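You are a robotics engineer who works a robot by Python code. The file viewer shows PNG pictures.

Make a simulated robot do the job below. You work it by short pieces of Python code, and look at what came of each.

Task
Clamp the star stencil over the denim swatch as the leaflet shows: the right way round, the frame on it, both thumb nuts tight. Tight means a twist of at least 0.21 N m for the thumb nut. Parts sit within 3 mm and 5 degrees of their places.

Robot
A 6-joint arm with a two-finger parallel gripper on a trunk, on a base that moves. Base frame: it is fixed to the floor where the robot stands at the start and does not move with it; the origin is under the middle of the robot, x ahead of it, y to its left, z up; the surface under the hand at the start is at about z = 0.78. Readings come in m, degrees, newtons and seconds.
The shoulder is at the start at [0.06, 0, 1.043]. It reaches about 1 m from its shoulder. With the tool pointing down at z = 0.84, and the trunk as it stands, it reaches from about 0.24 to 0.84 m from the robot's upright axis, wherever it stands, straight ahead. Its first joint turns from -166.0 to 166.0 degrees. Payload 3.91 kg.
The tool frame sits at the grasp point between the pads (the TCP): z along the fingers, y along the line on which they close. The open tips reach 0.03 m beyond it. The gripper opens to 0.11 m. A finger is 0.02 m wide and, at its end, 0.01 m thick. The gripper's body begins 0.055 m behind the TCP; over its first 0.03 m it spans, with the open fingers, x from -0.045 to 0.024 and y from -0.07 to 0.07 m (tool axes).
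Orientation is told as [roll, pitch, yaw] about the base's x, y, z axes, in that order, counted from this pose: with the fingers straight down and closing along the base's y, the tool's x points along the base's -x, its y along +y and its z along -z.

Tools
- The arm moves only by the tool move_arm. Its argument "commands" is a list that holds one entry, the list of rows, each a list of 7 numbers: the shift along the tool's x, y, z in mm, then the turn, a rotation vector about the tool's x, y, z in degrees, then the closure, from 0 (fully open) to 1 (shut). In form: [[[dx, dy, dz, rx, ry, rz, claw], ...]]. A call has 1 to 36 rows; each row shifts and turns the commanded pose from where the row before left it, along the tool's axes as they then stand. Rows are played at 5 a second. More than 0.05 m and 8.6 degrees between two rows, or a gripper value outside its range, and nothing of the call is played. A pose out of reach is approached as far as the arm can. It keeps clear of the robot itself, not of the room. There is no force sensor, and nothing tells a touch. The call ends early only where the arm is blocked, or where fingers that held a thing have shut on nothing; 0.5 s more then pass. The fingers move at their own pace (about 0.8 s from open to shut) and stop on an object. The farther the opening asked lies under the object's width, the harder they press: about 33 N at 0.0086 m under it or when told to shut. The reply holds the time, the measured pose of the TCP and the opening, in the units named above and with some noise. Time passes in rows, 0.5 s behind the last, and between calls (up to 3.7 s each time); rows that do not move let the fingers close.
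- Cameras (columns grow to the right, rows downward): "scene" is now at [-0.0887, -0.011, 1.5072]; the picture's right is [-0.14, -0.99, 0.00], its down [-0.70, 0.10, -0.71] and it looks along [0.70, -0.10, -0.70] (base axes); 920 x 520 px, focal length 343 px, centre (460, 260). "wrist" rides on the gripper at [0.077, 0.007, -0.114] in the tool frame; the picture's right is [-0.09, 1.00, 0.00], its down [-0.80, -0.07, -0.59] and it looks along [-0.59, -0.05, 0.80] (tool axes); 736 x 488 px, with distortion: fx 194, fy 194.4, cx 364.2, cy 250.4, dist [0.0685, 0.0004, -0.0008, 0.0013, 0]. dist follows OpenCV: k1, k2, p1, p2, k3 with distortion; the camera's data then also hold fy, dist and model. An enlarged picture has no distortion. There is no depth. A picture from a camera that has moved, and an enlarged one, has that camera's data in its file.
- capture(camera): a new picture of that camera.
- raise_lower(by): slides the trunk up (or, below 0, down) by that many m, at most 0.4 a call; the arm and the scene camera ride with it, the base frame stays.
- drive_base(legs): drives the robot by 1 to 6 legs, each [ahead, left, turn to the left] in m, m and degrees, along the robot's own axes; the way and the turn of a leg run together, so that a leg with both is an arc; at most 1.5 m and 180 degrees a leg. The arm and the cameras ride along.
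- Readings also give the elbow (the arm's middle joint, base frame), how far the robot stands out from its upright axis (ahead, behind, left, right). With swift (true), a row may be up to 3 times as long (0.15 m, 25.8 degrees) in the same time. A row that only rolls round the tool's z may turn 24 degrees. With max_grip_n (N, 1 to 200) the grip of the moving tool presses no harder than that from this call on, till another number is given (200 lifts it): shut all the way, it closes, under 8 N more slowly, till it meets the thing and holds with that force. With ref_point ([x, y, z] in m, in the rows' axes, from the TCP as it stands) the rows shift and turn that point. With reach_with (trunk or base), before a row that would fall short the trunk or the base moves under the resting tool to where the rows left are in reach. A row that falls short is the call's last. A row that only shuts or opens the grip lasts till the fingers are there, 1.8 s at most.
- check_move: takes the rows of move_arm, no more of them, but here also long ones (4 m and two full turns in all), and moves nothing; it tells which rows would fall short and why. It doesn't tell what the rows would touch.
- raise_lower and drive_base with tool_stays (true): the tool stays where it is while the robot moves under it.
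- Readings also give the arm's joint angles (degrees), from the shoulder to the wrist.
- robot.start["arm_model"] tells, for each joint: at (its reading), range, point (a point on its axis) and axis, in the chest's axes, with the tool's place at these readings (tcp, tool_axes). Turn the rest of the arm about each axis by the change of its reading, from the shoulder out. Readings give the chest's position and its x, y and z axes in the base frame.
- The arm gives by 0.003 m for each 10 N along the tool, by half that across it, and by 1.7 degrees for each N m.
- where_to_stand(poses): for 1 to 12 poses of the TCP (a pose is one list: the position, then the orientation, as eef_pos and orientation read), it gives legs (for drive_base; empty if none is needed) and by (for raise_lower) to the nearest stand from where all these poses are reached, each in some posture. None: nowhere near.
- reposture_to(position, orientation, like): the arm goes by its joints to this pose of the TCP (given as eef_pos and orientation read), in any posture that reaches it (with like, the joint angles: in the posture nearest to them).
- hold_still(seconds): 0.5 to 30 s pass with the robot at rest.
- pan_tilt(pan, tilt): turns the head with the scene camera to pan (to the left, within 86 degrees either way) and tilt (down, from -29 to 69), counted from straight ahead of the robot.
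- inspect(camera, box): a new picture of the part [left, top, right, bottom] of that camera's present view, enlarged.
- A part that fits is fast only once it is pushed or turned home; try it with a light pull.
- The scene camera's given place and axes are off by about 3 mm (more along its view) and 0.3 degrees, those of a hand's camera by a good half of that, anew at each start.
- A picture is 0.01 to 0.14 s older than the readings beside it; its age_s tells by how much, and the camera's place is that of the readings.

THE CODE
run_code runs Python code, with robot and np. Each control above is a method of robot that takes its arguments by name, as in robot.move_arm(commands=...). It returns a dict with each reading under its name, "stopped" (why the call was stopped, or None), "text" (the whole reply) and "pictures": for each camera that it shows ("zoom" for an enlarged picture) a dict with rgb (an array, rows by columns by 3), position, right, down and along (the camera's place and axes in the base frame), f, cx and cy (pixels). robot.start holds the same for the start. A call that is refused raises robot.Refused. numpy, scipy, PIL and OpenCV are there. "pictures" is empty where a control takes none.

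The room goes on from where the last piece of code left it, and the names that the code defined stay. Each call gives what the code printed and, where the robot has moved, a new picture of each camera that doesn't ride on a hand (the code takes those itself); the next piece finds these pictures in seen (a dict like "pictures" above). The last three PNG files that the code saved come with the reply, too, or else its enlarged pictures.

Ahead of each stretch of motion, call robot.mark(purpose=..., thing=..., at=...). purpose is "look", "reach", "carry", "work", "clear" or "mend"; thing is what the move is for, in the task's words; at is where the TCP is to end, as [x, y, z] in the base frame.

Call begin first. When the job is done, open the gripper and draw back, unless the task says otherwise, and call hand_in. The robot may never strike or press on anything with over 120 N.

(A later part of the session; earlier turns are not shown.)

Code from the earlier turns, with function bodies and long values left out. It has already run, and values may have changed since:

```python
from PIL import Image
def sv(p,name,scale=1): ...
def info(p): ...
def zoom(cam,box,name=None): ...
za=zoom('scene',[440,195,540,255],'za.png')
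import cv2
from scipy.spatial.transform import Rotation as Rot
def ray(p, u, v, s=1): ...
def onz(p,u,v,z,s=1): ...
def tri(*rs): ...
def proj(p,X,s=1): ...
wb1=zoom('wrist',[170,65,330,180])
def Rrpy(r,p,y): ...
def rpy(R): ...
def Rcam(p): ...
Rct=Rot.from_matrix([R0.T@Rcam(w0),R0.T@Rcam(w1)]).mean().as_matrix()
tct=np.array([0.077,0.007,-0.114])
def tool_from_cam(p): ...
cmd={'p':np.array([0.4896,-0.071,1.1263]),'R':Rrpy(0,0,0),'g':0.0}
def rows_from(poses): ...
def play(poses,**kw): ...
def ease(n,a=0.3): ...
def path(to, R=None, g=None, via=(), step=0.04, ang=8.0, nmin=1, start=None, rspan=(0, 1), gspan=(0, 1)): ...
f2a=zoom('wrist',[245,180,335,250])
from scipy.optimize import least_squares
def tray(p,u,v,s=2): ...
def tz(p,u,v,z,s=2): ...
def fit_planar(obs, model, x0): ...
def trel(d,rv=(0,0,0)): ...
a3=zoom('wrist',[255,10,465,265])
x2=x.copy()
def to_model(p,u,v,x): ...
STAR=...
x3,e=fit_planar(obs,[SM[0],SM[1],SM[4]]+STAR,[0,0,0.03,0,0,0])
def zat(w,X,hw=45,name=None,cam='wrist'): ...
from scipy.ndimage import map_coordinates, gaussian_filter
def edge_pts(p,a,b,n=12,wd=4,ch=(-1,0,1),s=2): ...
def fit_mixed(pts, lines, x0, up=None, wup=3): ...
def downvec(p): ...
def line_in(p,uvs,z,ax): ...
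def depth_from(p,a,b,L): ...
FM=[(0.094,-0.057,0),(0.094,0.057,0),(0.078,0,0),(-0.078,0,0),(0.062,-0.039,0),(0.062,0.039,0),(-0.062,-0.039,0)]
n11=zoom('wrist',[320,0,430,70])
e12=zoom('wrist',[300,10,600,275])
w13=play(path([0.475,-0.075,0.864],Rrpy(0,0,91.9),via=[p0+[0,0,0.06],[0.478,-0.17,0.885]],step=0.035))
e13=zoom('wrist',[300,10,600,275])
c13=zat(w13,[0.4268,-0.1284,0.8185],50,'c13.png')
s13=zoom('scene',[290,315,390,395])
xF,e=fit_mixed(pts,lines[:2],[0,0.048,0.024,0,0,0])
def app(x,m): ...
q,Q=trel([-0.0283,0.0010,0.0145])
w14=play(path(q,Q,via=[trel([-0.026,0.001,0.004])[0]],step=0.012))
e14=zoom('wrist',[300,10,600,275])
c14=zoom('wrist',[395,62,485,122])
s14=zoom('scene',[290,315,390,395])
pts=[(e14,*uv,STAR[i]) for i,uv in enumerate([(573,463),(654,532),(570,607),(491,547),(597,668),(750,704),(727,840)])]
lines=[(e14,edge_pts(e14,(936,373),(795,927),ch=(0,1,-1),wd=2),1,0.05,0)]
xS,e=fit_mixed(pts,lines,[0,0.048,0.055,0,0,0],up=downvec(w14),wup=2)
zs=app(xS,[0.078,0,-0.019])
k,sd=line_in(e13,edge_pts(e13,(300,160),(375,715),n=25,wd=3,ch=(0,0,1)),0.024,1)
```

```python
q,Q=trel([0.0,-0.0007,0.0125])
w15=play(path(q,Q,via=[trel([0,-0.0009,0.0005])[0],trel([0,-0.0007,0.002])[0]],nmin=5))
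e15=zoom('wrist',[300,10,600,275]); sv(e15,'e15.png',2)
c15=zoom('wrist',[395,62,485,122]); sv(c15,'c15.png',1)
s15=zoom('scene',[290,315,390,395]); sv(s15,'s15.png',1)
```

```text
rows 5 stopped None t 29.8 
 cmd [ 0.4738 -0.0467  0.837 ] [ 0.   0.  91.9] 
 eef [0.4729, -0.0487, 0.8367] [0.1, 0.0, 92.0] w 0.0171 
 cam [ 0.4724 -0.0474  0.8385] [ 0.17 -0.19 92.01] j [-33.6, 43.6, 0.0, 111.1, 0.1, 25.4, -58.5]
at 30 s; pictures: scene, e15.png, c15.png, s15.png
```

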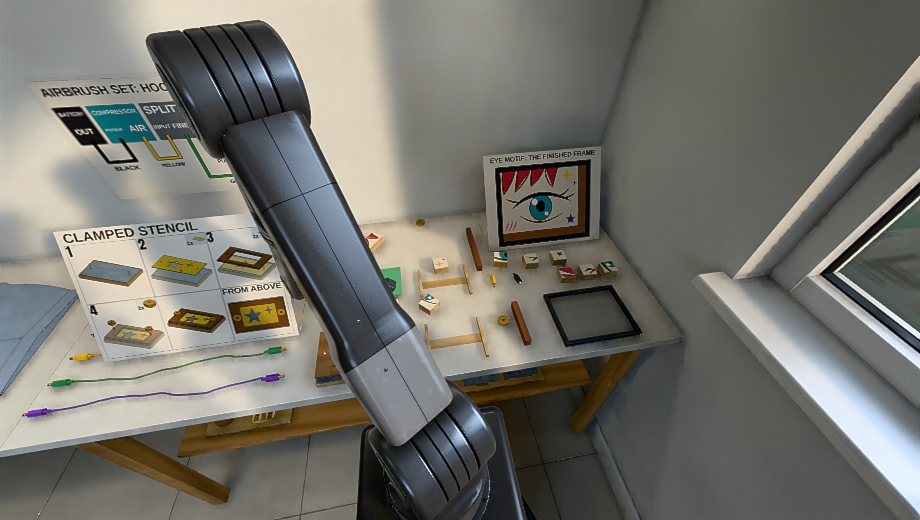

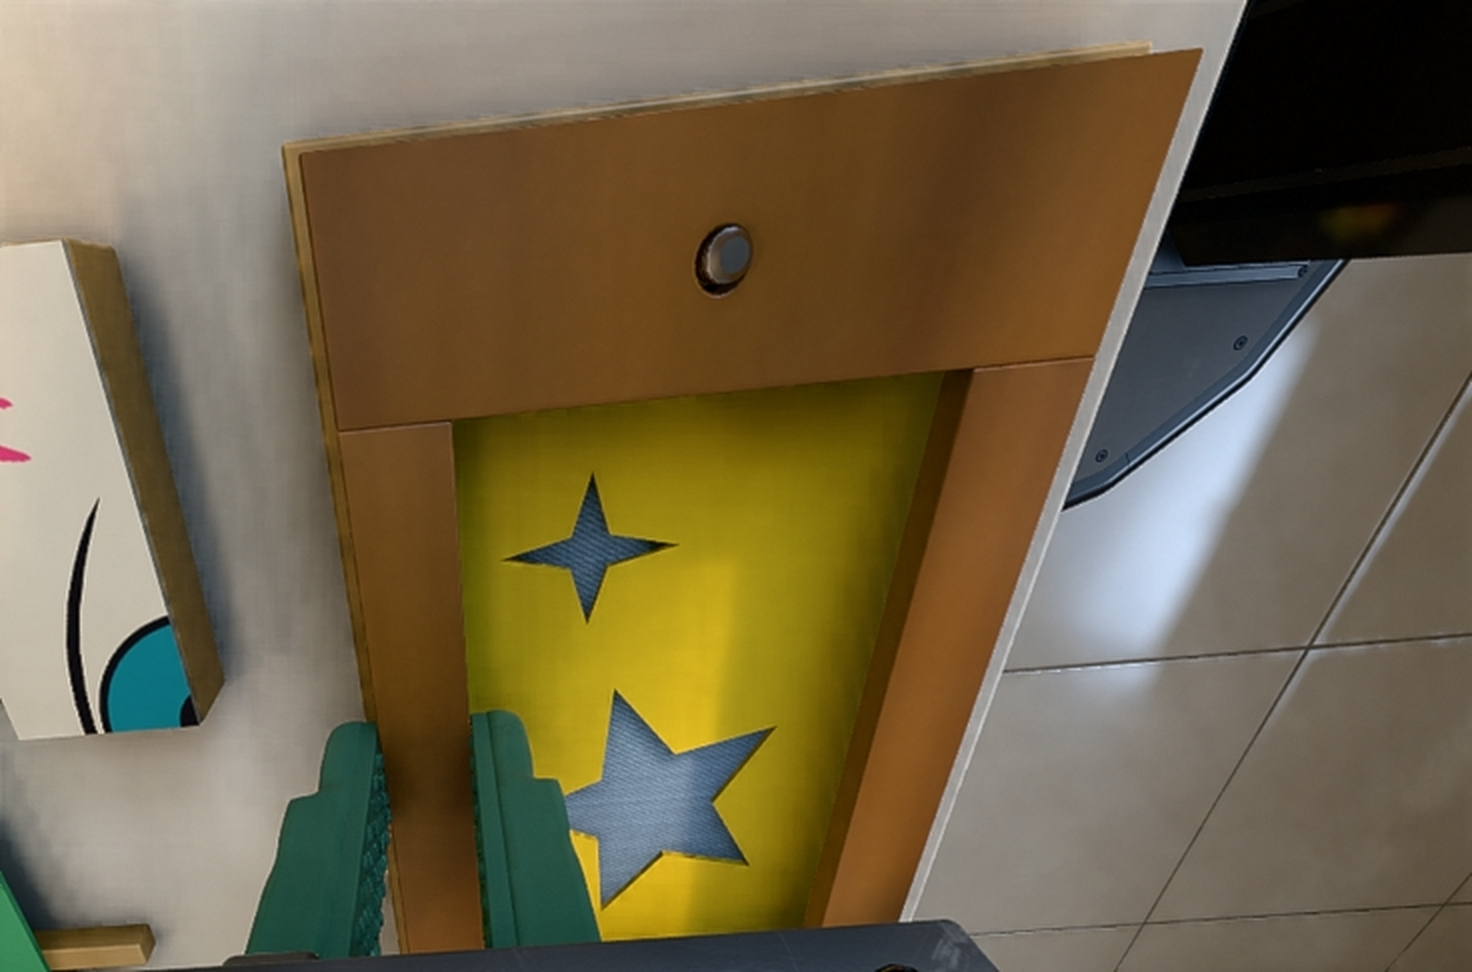

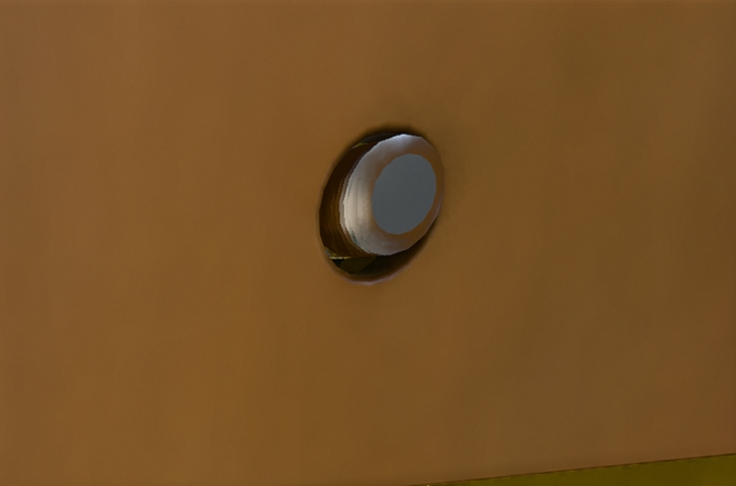

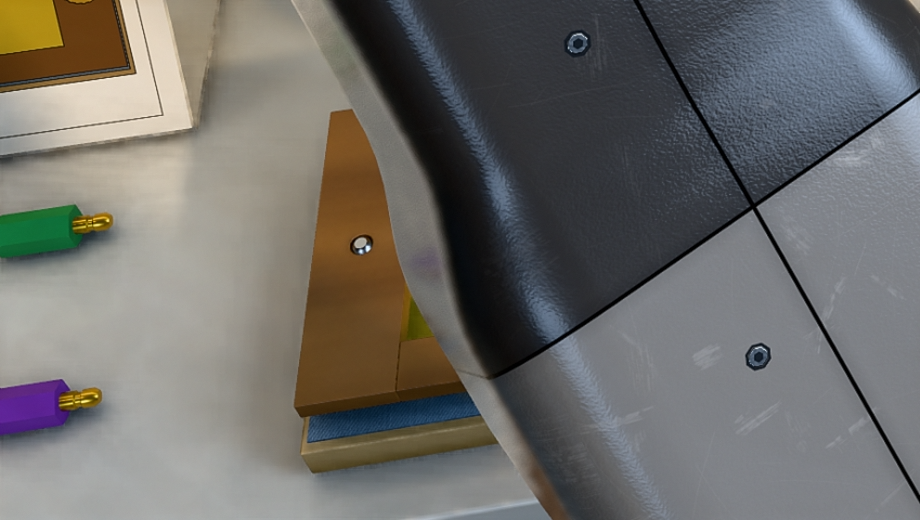

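```python
q,Q=trel([0.0002,0.0002,0.0095])
w16=play(path(q,Q,nmin=3))
robot.mark(purpose='clear',thing='frame',at=list(map(float,q)))
play([(q,Q,0.62)])
e16=zoom('wrist',[300,10,600,275]); sv(e16,'e16.png',1)
robot.mark(purpose='reach',thing='thumb nut',at=[0.468,-0.394,0.812])
p0=cmd['p'].copy()
w17=play(path([0.468,-0.392,0.855],Rrpy(0,0,92),0.52,via=[p0+[0,0,0.10],[0.468,-0.37,0.92]],step=0.045,gspan=(0.15,0.6)))
c17=zat(w17,[0.467,-0.394,0.792],60,'c17.png')
s17=zoom('scene',[305,315,425,395]); sv(s17,'s17.png',2)
```

```text
rows 3 stopped None t 30.6 
 cmd [ 0.4736 -0.0469  0.8275] [ 0.   0.  91.9] 
 eef [0.4735, -0.0485, 0.8278] [0.1, 0.0, 92.0] w 0.0171 
 cam [ 0.4727 -0.048   0.828 ] [ 0.17  0.02 92.06] j [-33.6, 44.9, 0.0, 111.2, 0.2, 24.0, -58.6]
rows 1 stopped None t 31.5 
 cmd [ 0.4736 -0.0469  0.8275] [ 0.   0.  91.9] 
 eef [0.4743, -0.0492, 0.8283] [0.2, 0.0, 92.0] w 0.0415 
 cam [ 0.472  -0.0475  0.8294] [ 0.29 -0.07 92.08] j [-33.6, 44.9, 0.0, 111.0, 0.2, 24.1, -58.7]
rows 11 stopped None t 34.7 
 cmd [ 0.468 -0.392  0.855] [ 0.  0. 92.] 
 eef [0.4673, -0.3923, 0.8543] [0.2, 0.0, 92.0] w 0.0521 
 cam [ 0.4669 -0.3928  0.8538] [ 0.26 -0.05 91.98] j [20.1, 41.8, 0.0, 108.6, -0.2, 29.8, -112.0]
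at 35 s; pictures: scene, e16.png, c17.png, s17.png
```

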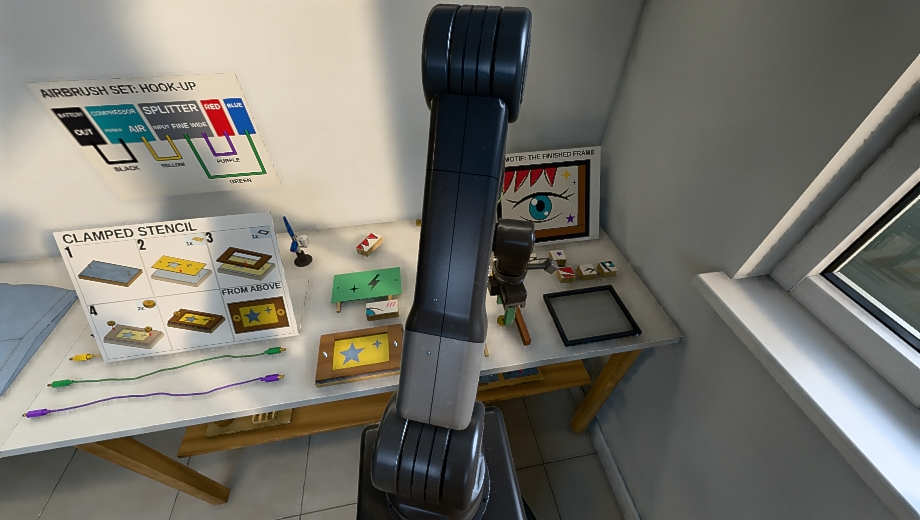

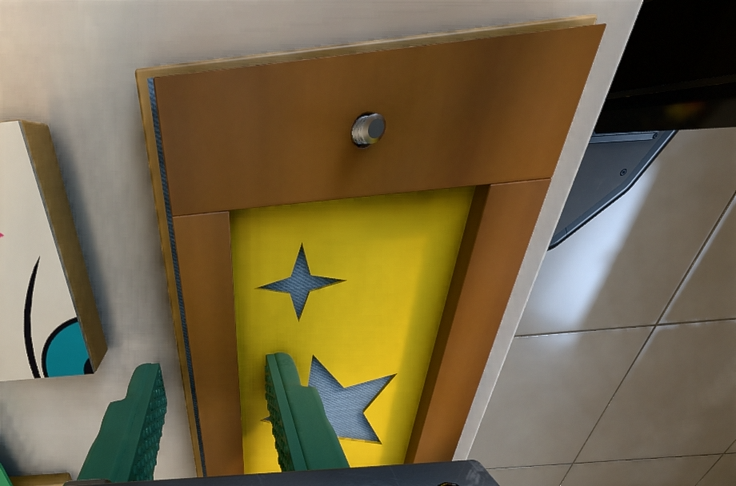

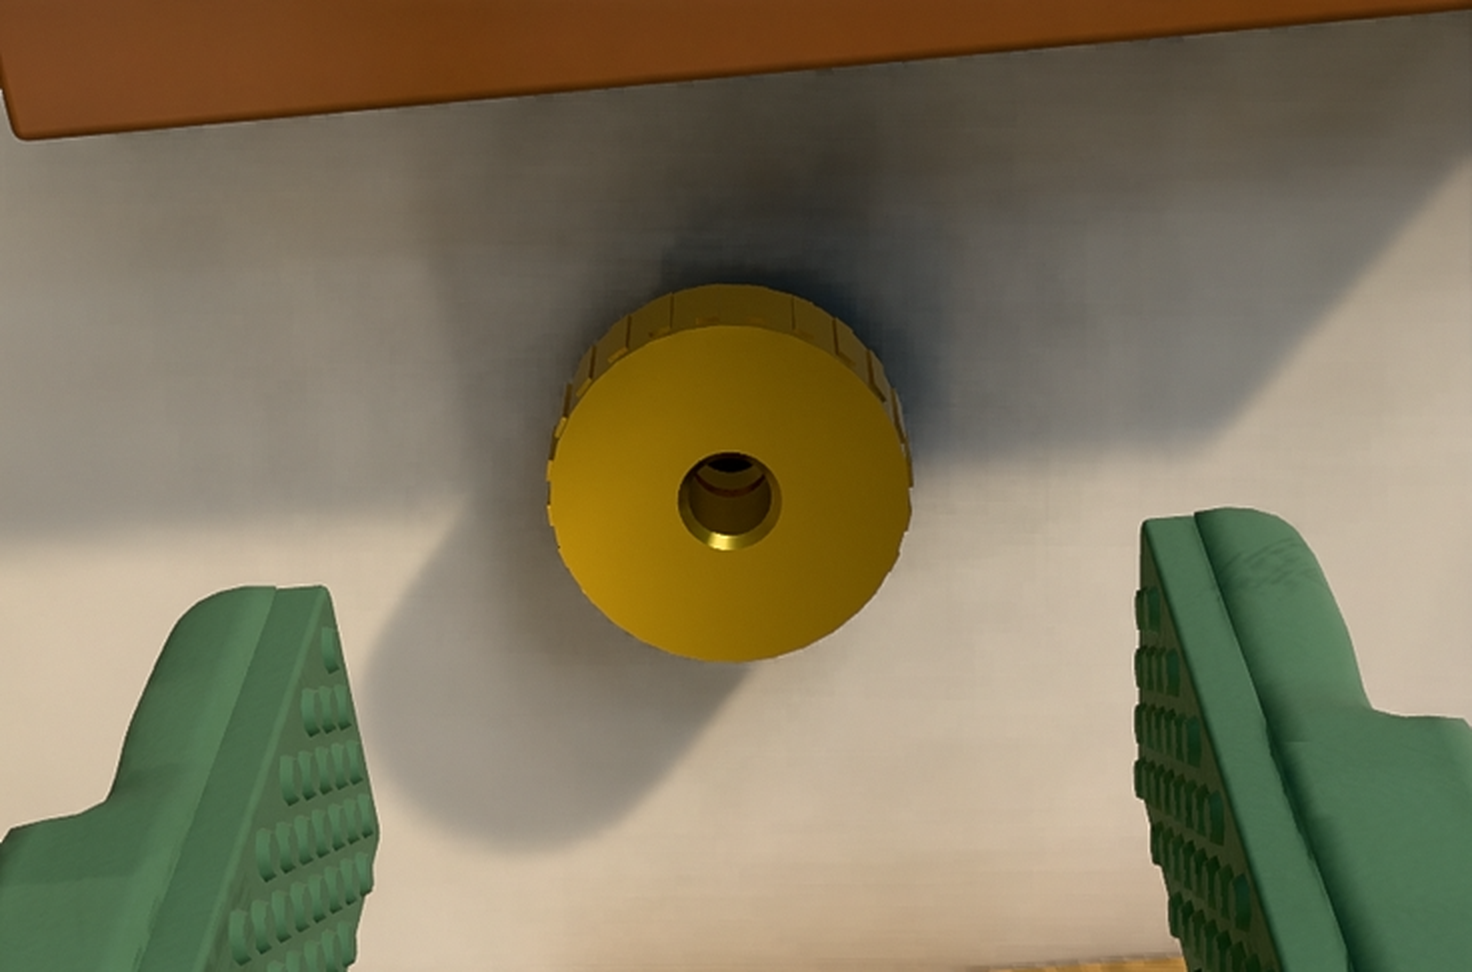

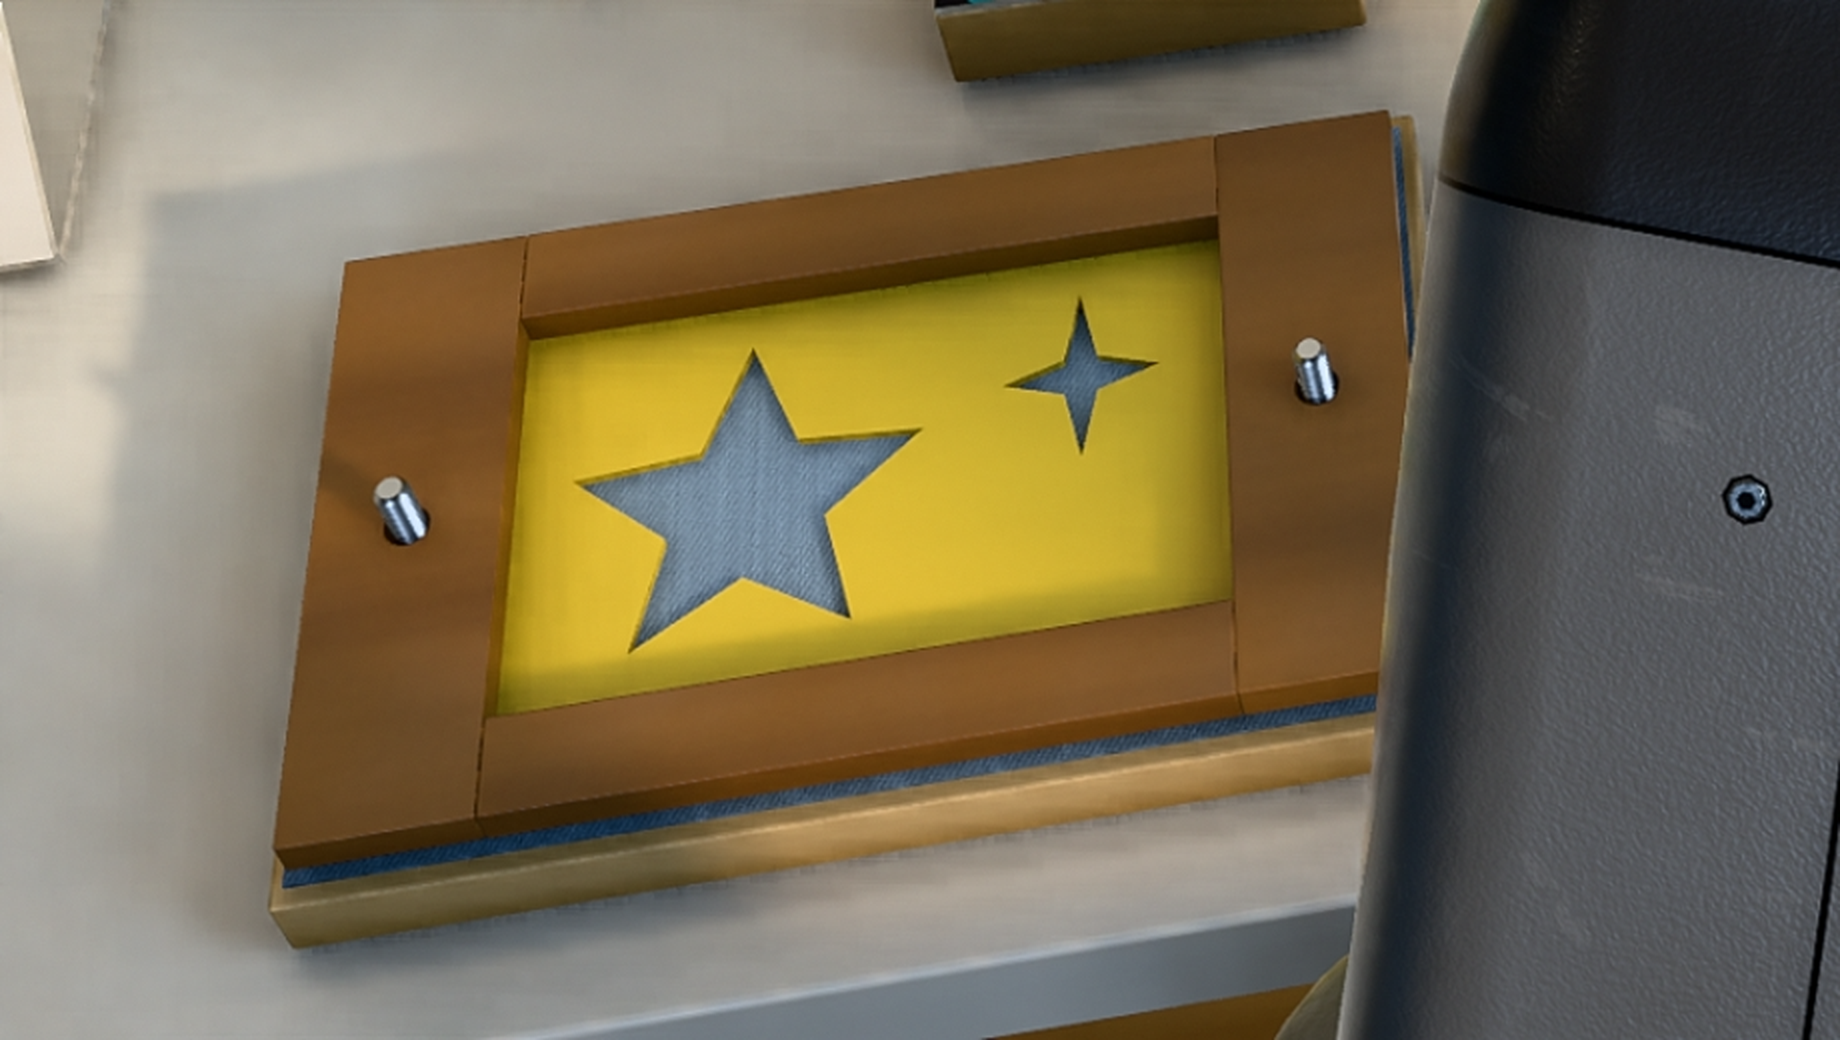

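```python
def mray(p,u,v,x):
    R=Rot.from_rotvec(x[3:]).as_matrix(); return R.T@(tct-x[:3]),R.T@tray(p,u,v)
print('far nut top in stencil frame',tri(mray(f2a,503,375,x2),mray(a3,241,893,x3)))
def circ(Q):
    A=np.c_[2*Q[:,:2],np.ones(len(Q))]; s=np.linalg.lstsq(A,(Q[:,:2]**2).sum(1),rcond=None)[0]
    r=np.sqrt(s[2]+s[0]**2+s[1]**2); return s[:2],2*r,np.std(np.linalg.norm(Q[:,:2]-s[:2],axis=1))
rim=[(730,325),(551,497),(910,497),(732,661),(612,366),(850,366),(600,610),(860,610)]
for z in (0.058,0.060,0.062,0.064):
    print(z,circ(np.array([tz(c17,*uv,z) for uv in rim])),tz(c17,730,501,z))
    a=tz(c17,730,325,z); d=tray(c17,728,284); t=(a[0]-tct[0])/d[0]; print('  side height',(tct+t*d)[2]-z)
print(tri(ray(c17,730,501,2),ray(n11,343,33)),tri(ray(c17,730,501,2),ray(wb1,337,725,2)))
sn=zoom('scene',[470,290,540,345]); sv(sn,'sn.png',1)
Image.fromarray(za['rgb'][40:150,270:410]).resize((980,770),Image.LANCZOS).save('zn.png')
```

```text
far nut top in stencil frame (array([-0.0085, -0.1053, -0.0095]), [0.21, 0.21])
0.058 (array([ 0.0017, -0.0015]), np.float64(0.02749085301211876), np.float64(5.9338236347818703e-05)) [ 0.0017 -0.0015  0.058 ]
  side height 0.00887570386181575
0.06 (array([ 0.0008, -0.0016]), np.float64(0.027810514093655005), np.float64(6.0028215840235444e-05)) [ 0.0008 -0.0016  0.06  ]
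  side height 0.008978909720674041
0.062 (array([-0.    , -0.0017]), np.float64(0.02813017517519126), np.float64(6.071819533265237e-05)) [-0.0001 -0.0017  0.062 ]
  side height 0.009082115579532354
0.064 (array([-0.0009, -0.0018]), np.float64(0.028449836256727513), np.float64(6.140817482506877e-05)) [-0.0009 -0.0018  0.064 ]
  side height 0.009185321438390695
(array([ 0.4679, -0.3928,  0.7922]), [0.43, 0.43]) (array([ 0.4684, -0.3929,  0.7925]), [0.12, 0.12])
at 35 s; pictures: sn.png, zn.png
```

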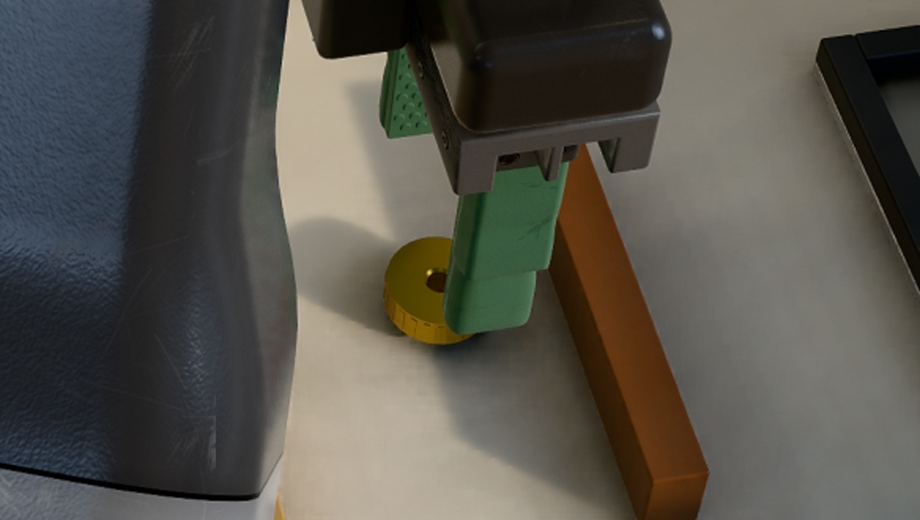

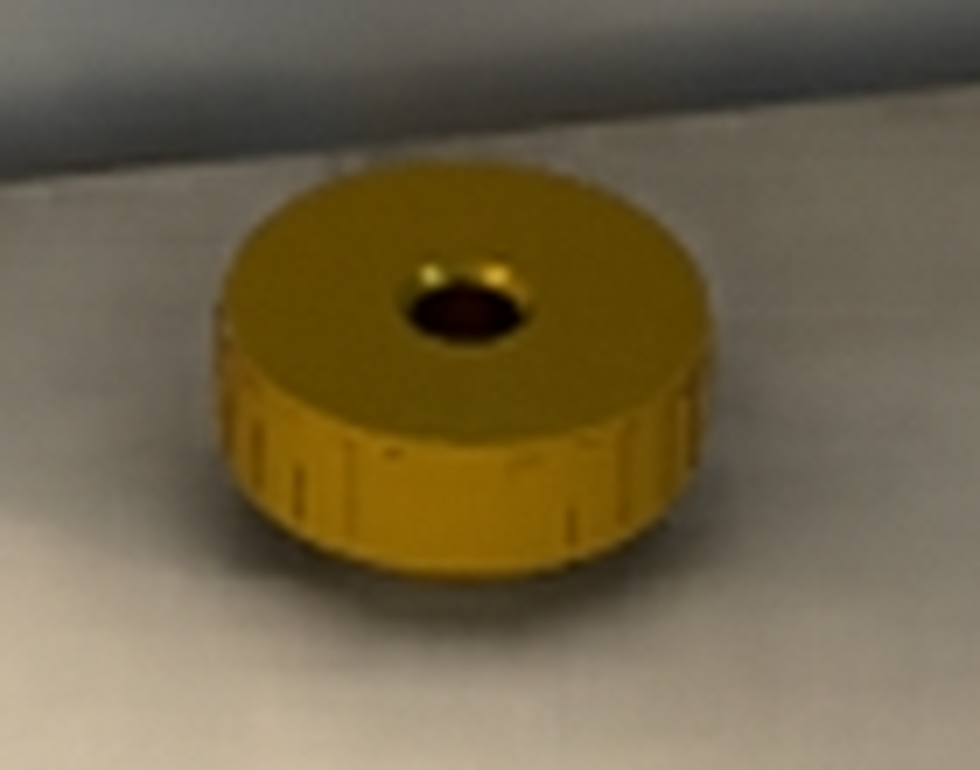

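```python
q,Q=trel([0.0002,-0.0014,0.0398])
ps=path(q,Q,0.6,step=0.016)
ps+=[(q,Q,0.6),(q,Q,1.0)]
w18=play(ps)
NB=[310,180,422,262]
c18=zoom('wrist',NB); sv(c18,'c18.png',2)
```

```text
rows 6 stopped None t 36.5 
 cmd [ 0.4694 -0.3922  0.8152] [ 0.  0. 92.] 
 eef [0.4692, -0.3929, 0.8152] [0.2, -0.2, 92.0] w 0.0262 
 cam [ 0.4678 -0.3918  0.8164] [ 0.28 -0.27 92.12] j [20.3, 47.6, 0.0, 108.2, 0.2, 24.4, -112.5]
at 37 s; pictures: scene, c18.png
```

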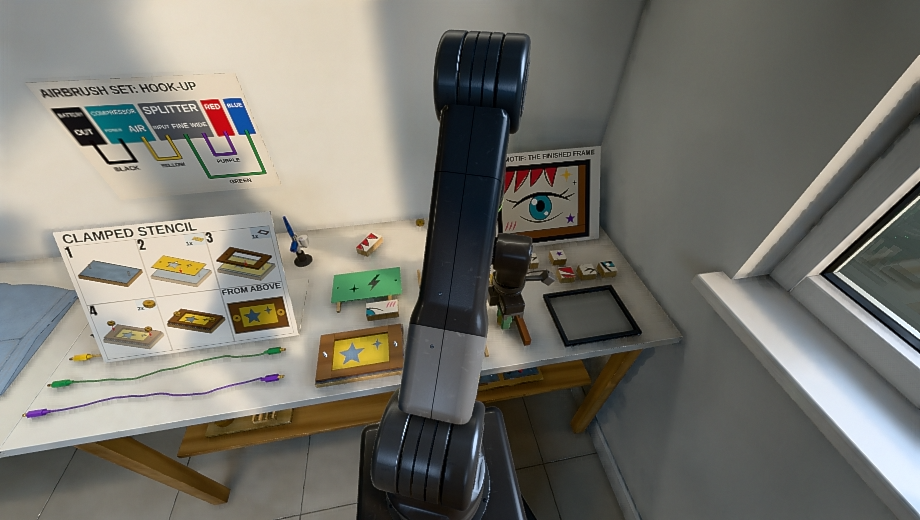

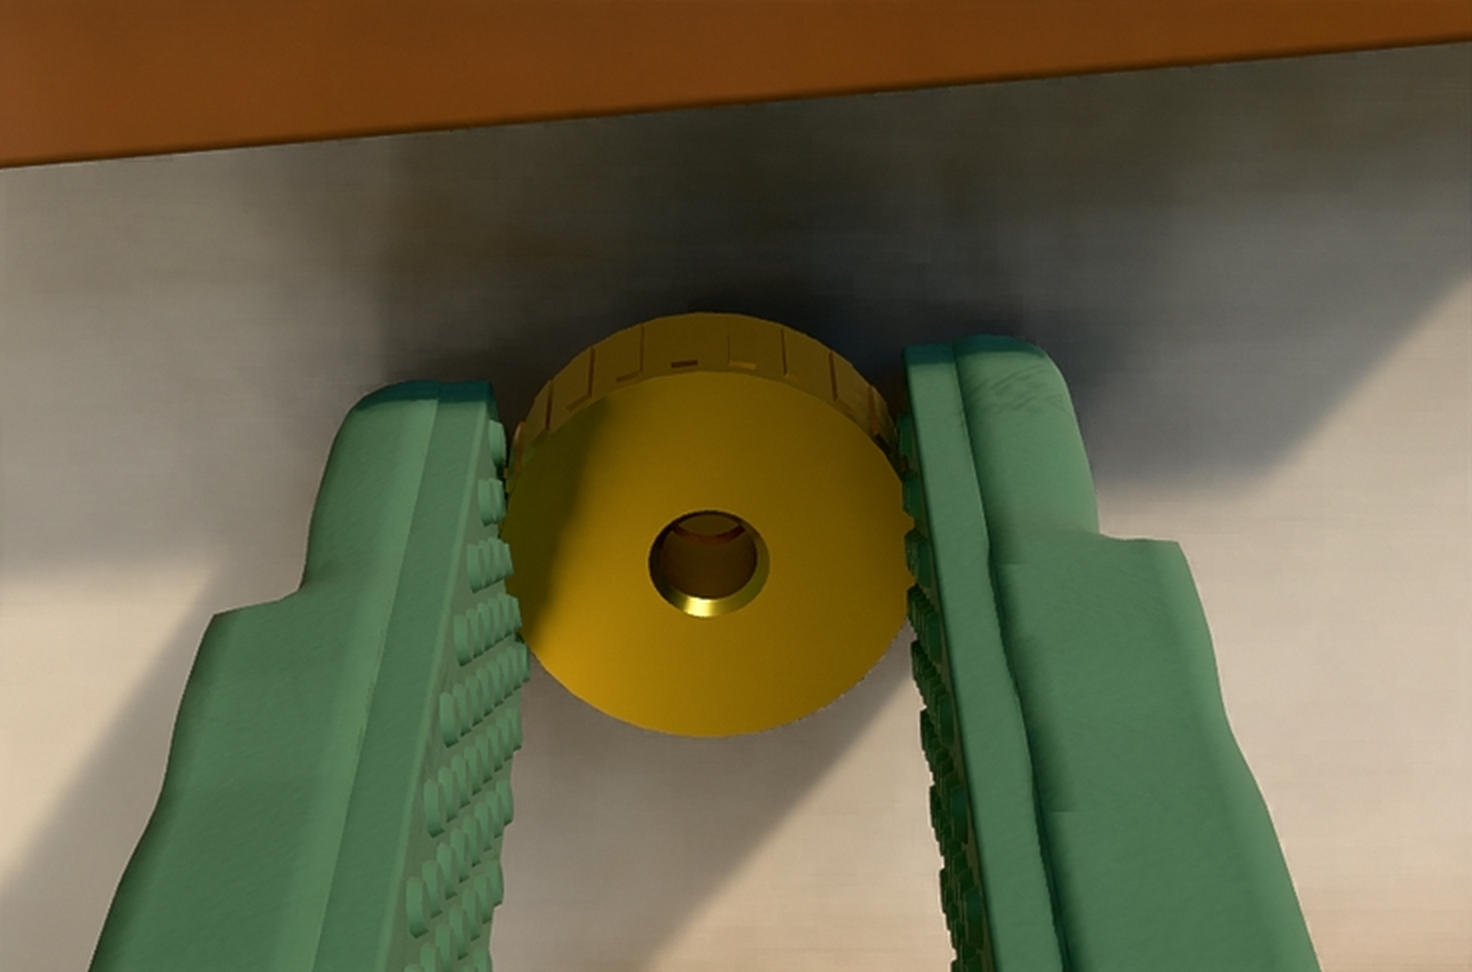

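```python
rim=[(705,371),(712,737),(560,425),(860,430),(560,682),(860,680)]
for z in (0.020,0.0215,0.023): print(z,circ(np.array([tz(c18,*uv,z) for uv in rim])),tz(c18,709,563.5,z))
robot.mark(purpose='carry',thing='thumb nut',at=[0.428,-0.127,0.845])
p0=cmd['p'].copy()
w19=play(path([0.428,-0.1264,0.885],Rrpy(0,0,188),via=[p0+[0,0,0.085],[0.435,-0.18,0.91]],step=0.04,ang=8.5,rspan=(0.06,1)))
c19=zoom('wrist',[310,160,422,262]); sv(c19,'c19.png',2)
e19=zoom('wrist',[160,80,440,275]); sv(e19,'e19.png',2)
```

```text
0.02 (array([ 0.0007, -0.0004]), np.float64(0.027490812506961004), np.float64(2.6421730592348748e-05)) [ 0.0007 -0.0003  0.02  ]
0.0215 (array([-0.0002, -0.0005]), np.float64(0.027798545482785195), np.float64(2.671749623330965e-05)) [-0.0002 -0.0004  0.0215]
0.023 (array([-0.001 , -0.0006]), np.float64(0.028106278458609378), np.float64(2.7013261874269825e-05)) [-0.001  -0.0005  0.023 ]
rows 16 stopped None t 40.2 
 cmd [ 0.428  -0.1264  0.885 ] [   0.    0. -172.] 
 eef [0.4281, -0.1277, 0.8846] [0.2, 0.1, -172.0] w 0.0262 
 cam [ 0.4259 -0.1268  0.8863] [   0.26   -0.02 -172.  ] j [-25.9, 31.7, 0.0, 122.0, -0.5, 26.2, -161.6]
at 40 s; pictures: scene, c19.png, e19.png
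```

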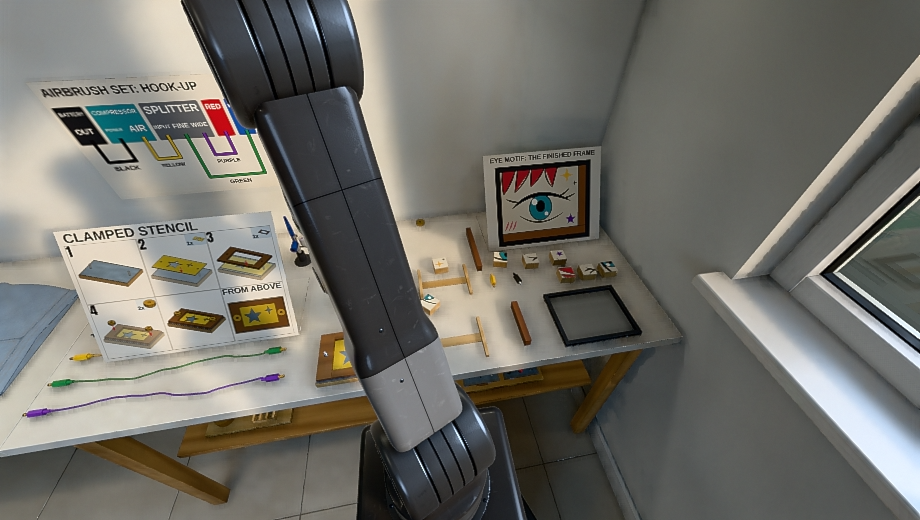

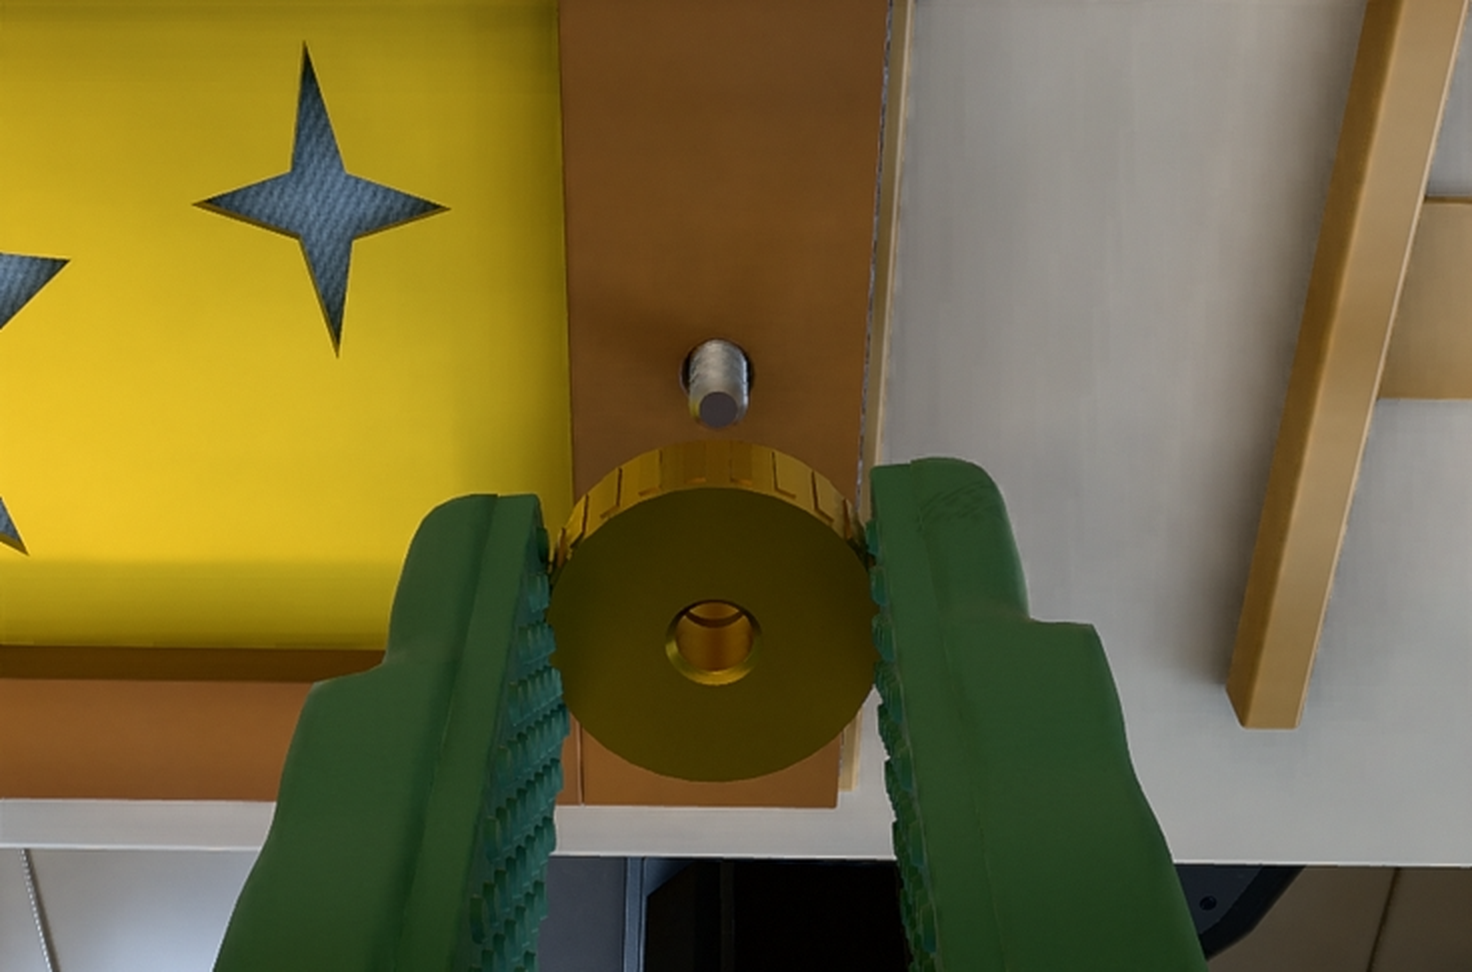

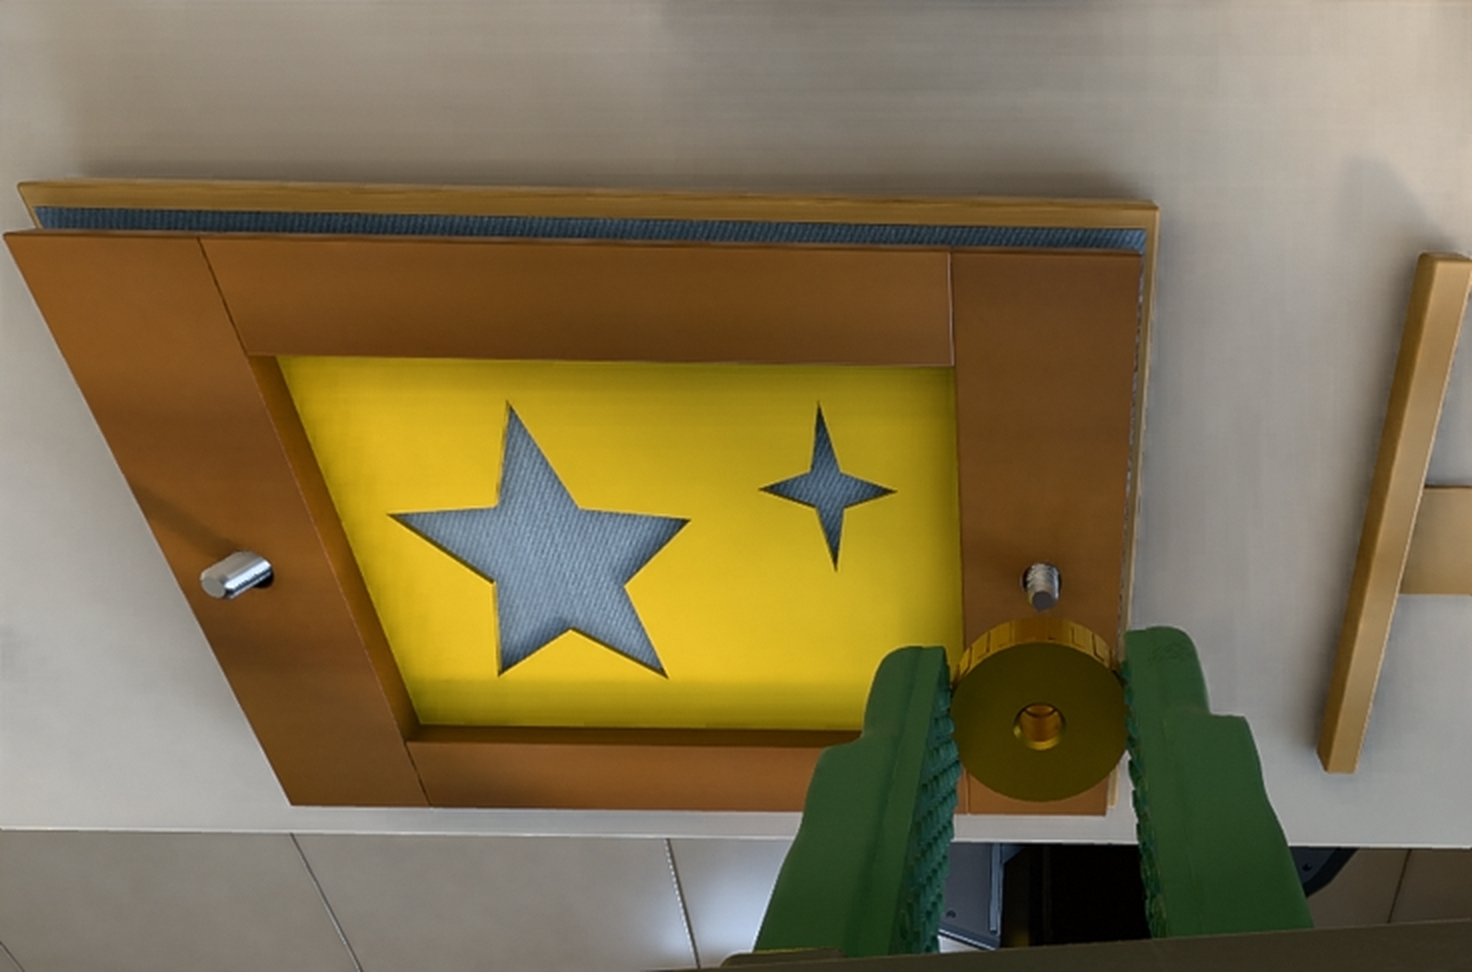

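```python
def tproj(p,X,s=2):
    c=Rct.T@(np.array(X)-tct); return (np.array([p['cx']+p['f']*c[0]/c[2],p['cy']+p['f']*c[1]/c[2]])+.5)*s-.5
def yellowness(p):
    im=p['rgb'].astype(float); return gaussian_filter(im[...,1]-im[...,2],0.7),gaussian_filter(im,(1,1,0))
def track(p,x0,name=None,wup=2):
    Y,im=yellowness(p); x=np.array(x0,float); H,W=Y.shape
    for wd in (14,5,3):
        R=Rot.from_rotvec(x[3:]).as_matrix(); o=R.T@(tct-x[:3]); lines=[]
        for ax,val,ext in [(0,0.062,0.039),(0,-0.062,0.039),(1,0.039,0.062),(1,-0.039,0.062)]:
            zp=0.008 if o[ax]*np.sign(val)<abs(val) else 0.0; uvs=[]
            for t in np.linspace(-ext+0.008,ext-0.008,30):
                m=np.zeros(3); m[ax]=val; m[1-ax]=t; m[2]=zp
                if min(np.hypot(m[0]-sx,m[1]) for sx in (0.078,-0.078))<0.026: continue
                c=tproj(p,app(x,m),1); m2=m.copy(); m2[1-ax]+=0.001; tt=tproj(p,app(x,m2),1)-c; tt/=np.linalg.norm(tt)
                m3=m.copy(); m3[ax]-=np.sign(val)*0.001; nn=np.array([-tt[1],tt[0]]); nn*=np.sign(nn@(tproj(p,app(x,m3),1)-c))
                if not(wd+5<c[0]<W-wd-5 and wd+5<c[1]<H-wd-5): continue
                ks=np.arange(-wd,wd+.01,0.1); pr=map_coordinates(Y,[c[1]+ks*nn[1],c[0]+ks*nn[0]],order=3,prefilter=False)
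                g=np.gradient(pr); k=ks[np.argmax(g)]; e=c+k*nn
                a=im[int(round(e[1]+3*nn[1])),int(round(e[0]+3*nn[0]))]; b=im[int(round(e[1]-3*nn[1])),int(round(e[0]-3*nn[0]))]
                if abs(k)>wd-0.3 or not(0.7<a[1]/(a[0]+1)<1.1 and a[2]<0.55*a[1] and b[1]/(b[0]+1)<0.78): continue
                uvs.append((e+.5)*2-.5)
            lines.append((p,uvs,ax,val,zp))
        up=downvec(p)
        D=[(np.array([tray(p,u,v) for u,v in uvs]),ax,val,zp) for _,uvs,ax,val,zp in lines if uvs]
        def res(y):
            R=Rot.from_rotvec(y[3:]).as_matrix(); o=R.T@(tct-y[:3]); out=[]
            for d,ax,val,zp in D:
                d=d@R; out+=list((o[ax]+d[:,ax]*(zp-o[2])/d[:,2]-val)*1000)
            return out+list(np.degrees(np.cross(R[:,2],up))*wup)+list((y[:3]-x0[:3])*10)
        s=least_squares(res,x,loss='soft_l1',f_scale=0.1); x=s.x
    if name:
        I=cv2.resize(p['rgb'],None,fx=2,fy=2,interpolation=cv2.INTER_LANCZOS4)
        for _,uvs,*_r in lines:
            for u,v in uvs: cv2.circle(I,(int(round(u)),int(round(v))),2,(255,0,0),-1)
        Image.fromarray(I).save(name)
    return x,[len(l[1]) for l in lines],round(float(np.median(np.abs(s.fun))),3)
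BOARD=(np.array([0.4243,-0.0496,0.8075]),Rrpy(0,0,91.87))
def guess(p):
    tp,tR=tool_from_cam(p); return np.r_[tR.T@(BOARD[0]-tp),Rot.from_matrix(tR.T@BOARD[1]).as_rotvec()]
x19,n,e=track(e19,guess(e19),'t.png'); print(x19,n,e,guess(e19))
zs=app(x19,[0.078,0,-0.011]); seenR=tz(c19,717.5,409,zs[2]); print(zs,seenR)
zl_=app(x19,[-0.078,0,-0.011]); seenL=tz(e19,213,588,zl_[2]); print(zl_,seenL)
inv=lambda x,X: Rot.from_rotvec(x[3:]).inv().apply(X-x[:3])
STUDR=inv(x19,seenR); STUDL=inv(x19,seenL); print(STUDR,STUDL,'hole',to_model(c19,717.5,374,x19))
print('normal',np.degrees(Rot.from_rotvec(x19[3:]).as_matrix()[:,2]),np.degrees(downvec(e19)))
print('nut',tz(c19,713.5,642,0.022))
```

```text
[ 0.0076 -0.0779  0.0798 -0.0001 -0.0057  1.6762] [5, 10, 25, 30] 0.029 [ 0.0092 -0.077   0.0784  0.0036 -0.0036  1.6778]
[-0.0005 -0.0003  0.069 ] [ 0.     -0.0002  0.069 ]
[ 0.0159 -0.1555  0.0685] [ 0.0164 -0.1553  0.0685]
[ 0.078  -0.0006 -0.011 ] [-0.0778 -0.0006 -0.011 ] hole [0.0781 0.     0.    ]
normal [-0.1974 -0.2139 57.295 ] [ 0.015  -0.2605 57.2952]
nut [-0.0004 -0.0005  0.022 ]
at 40 s; pictures: t.png
```

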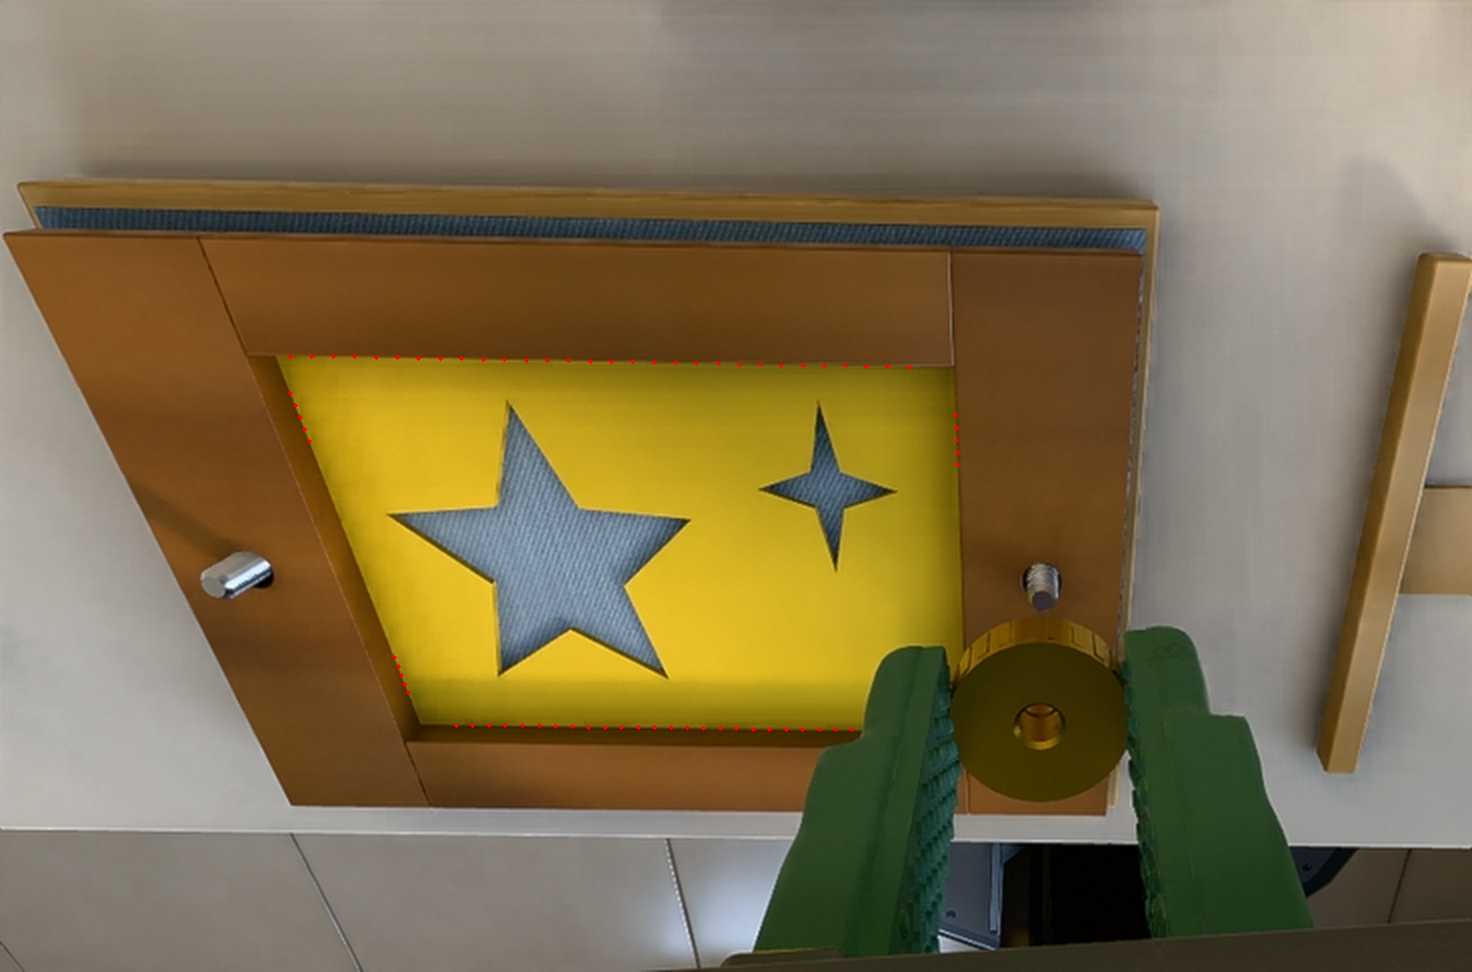

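```python
def frame_view(w):
    x=guess(w); tp,tR=tool_from_cam(w)
    uv=[]
    for a in np.linspace(-0.07,0.07,8):
        for b in np.linspace(-0.047,0.047,6):
            X=tp+tR@app(x,[a,b,0]); 
            if (X-w['position'])@w['along']>0.03: uv.append(proj(w,X))
    uv=np.array(uv); lo=np.clip(uv.min(0)-3,0,[730,230]); hi=np.clip(uv.max(0)+3,0,[735,300])
    return zoom('wrist',[int(lo[0]),int(lo[1]),int(hi[0]),int(hi[1])])
def where(w,S,name='t.png'):
    p=frame_view(w); x,n,e=track(p,guess(p),name); s=app(x,S)
    tp,tR=tool_from_cam(p); R=Rot.from_rotvec(x[3:]).as_matrix()
    print(' stud top in tool (mm)',(s*1000).round(2),'normal',np.degrees(R[:2,2]).round(2),'spin',round(np.degrees(np.arctan2(R[1,0],R[0,0])),2),n,e,'| board',tp+tR@x[:3],rpy(tR@R)[2].round(2))
    return s,x
q,Q=trel([0.0003,0.0003,0.033])
w20=play(path(q,Q,step=0.013))
s,x=where(w20,STUDR)
c20=zoom('wrist',NB); sv(c20,'c20.png',2)
```

```text
rows 4 stopped None t 42.2 
 cmd [ 0.4283 -0.1267  0.852 ] [   0.    0. -172.] 
 eef [0.4282, -0.1287, 0.8518] [0.2, 0.1, -172.1] w 0.0262 
 cam [ 0.4279 -0.1284  0.8528] [   0.26   -0.07 -172.04] j [-25.5, 38.0, 0.0, 122.6, -0.7, 19.3, -161.7]
 stud top in tool (mm) [-0.27 -1.51 35.28] normal [-0.25 -0.15] spin 95.92 [5, 10, 23, 30] 0.021 | board [ 0.424  -0.0492  0.8063] 92.04
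at 42 s; pictures: scene, t.png, c20.png
```

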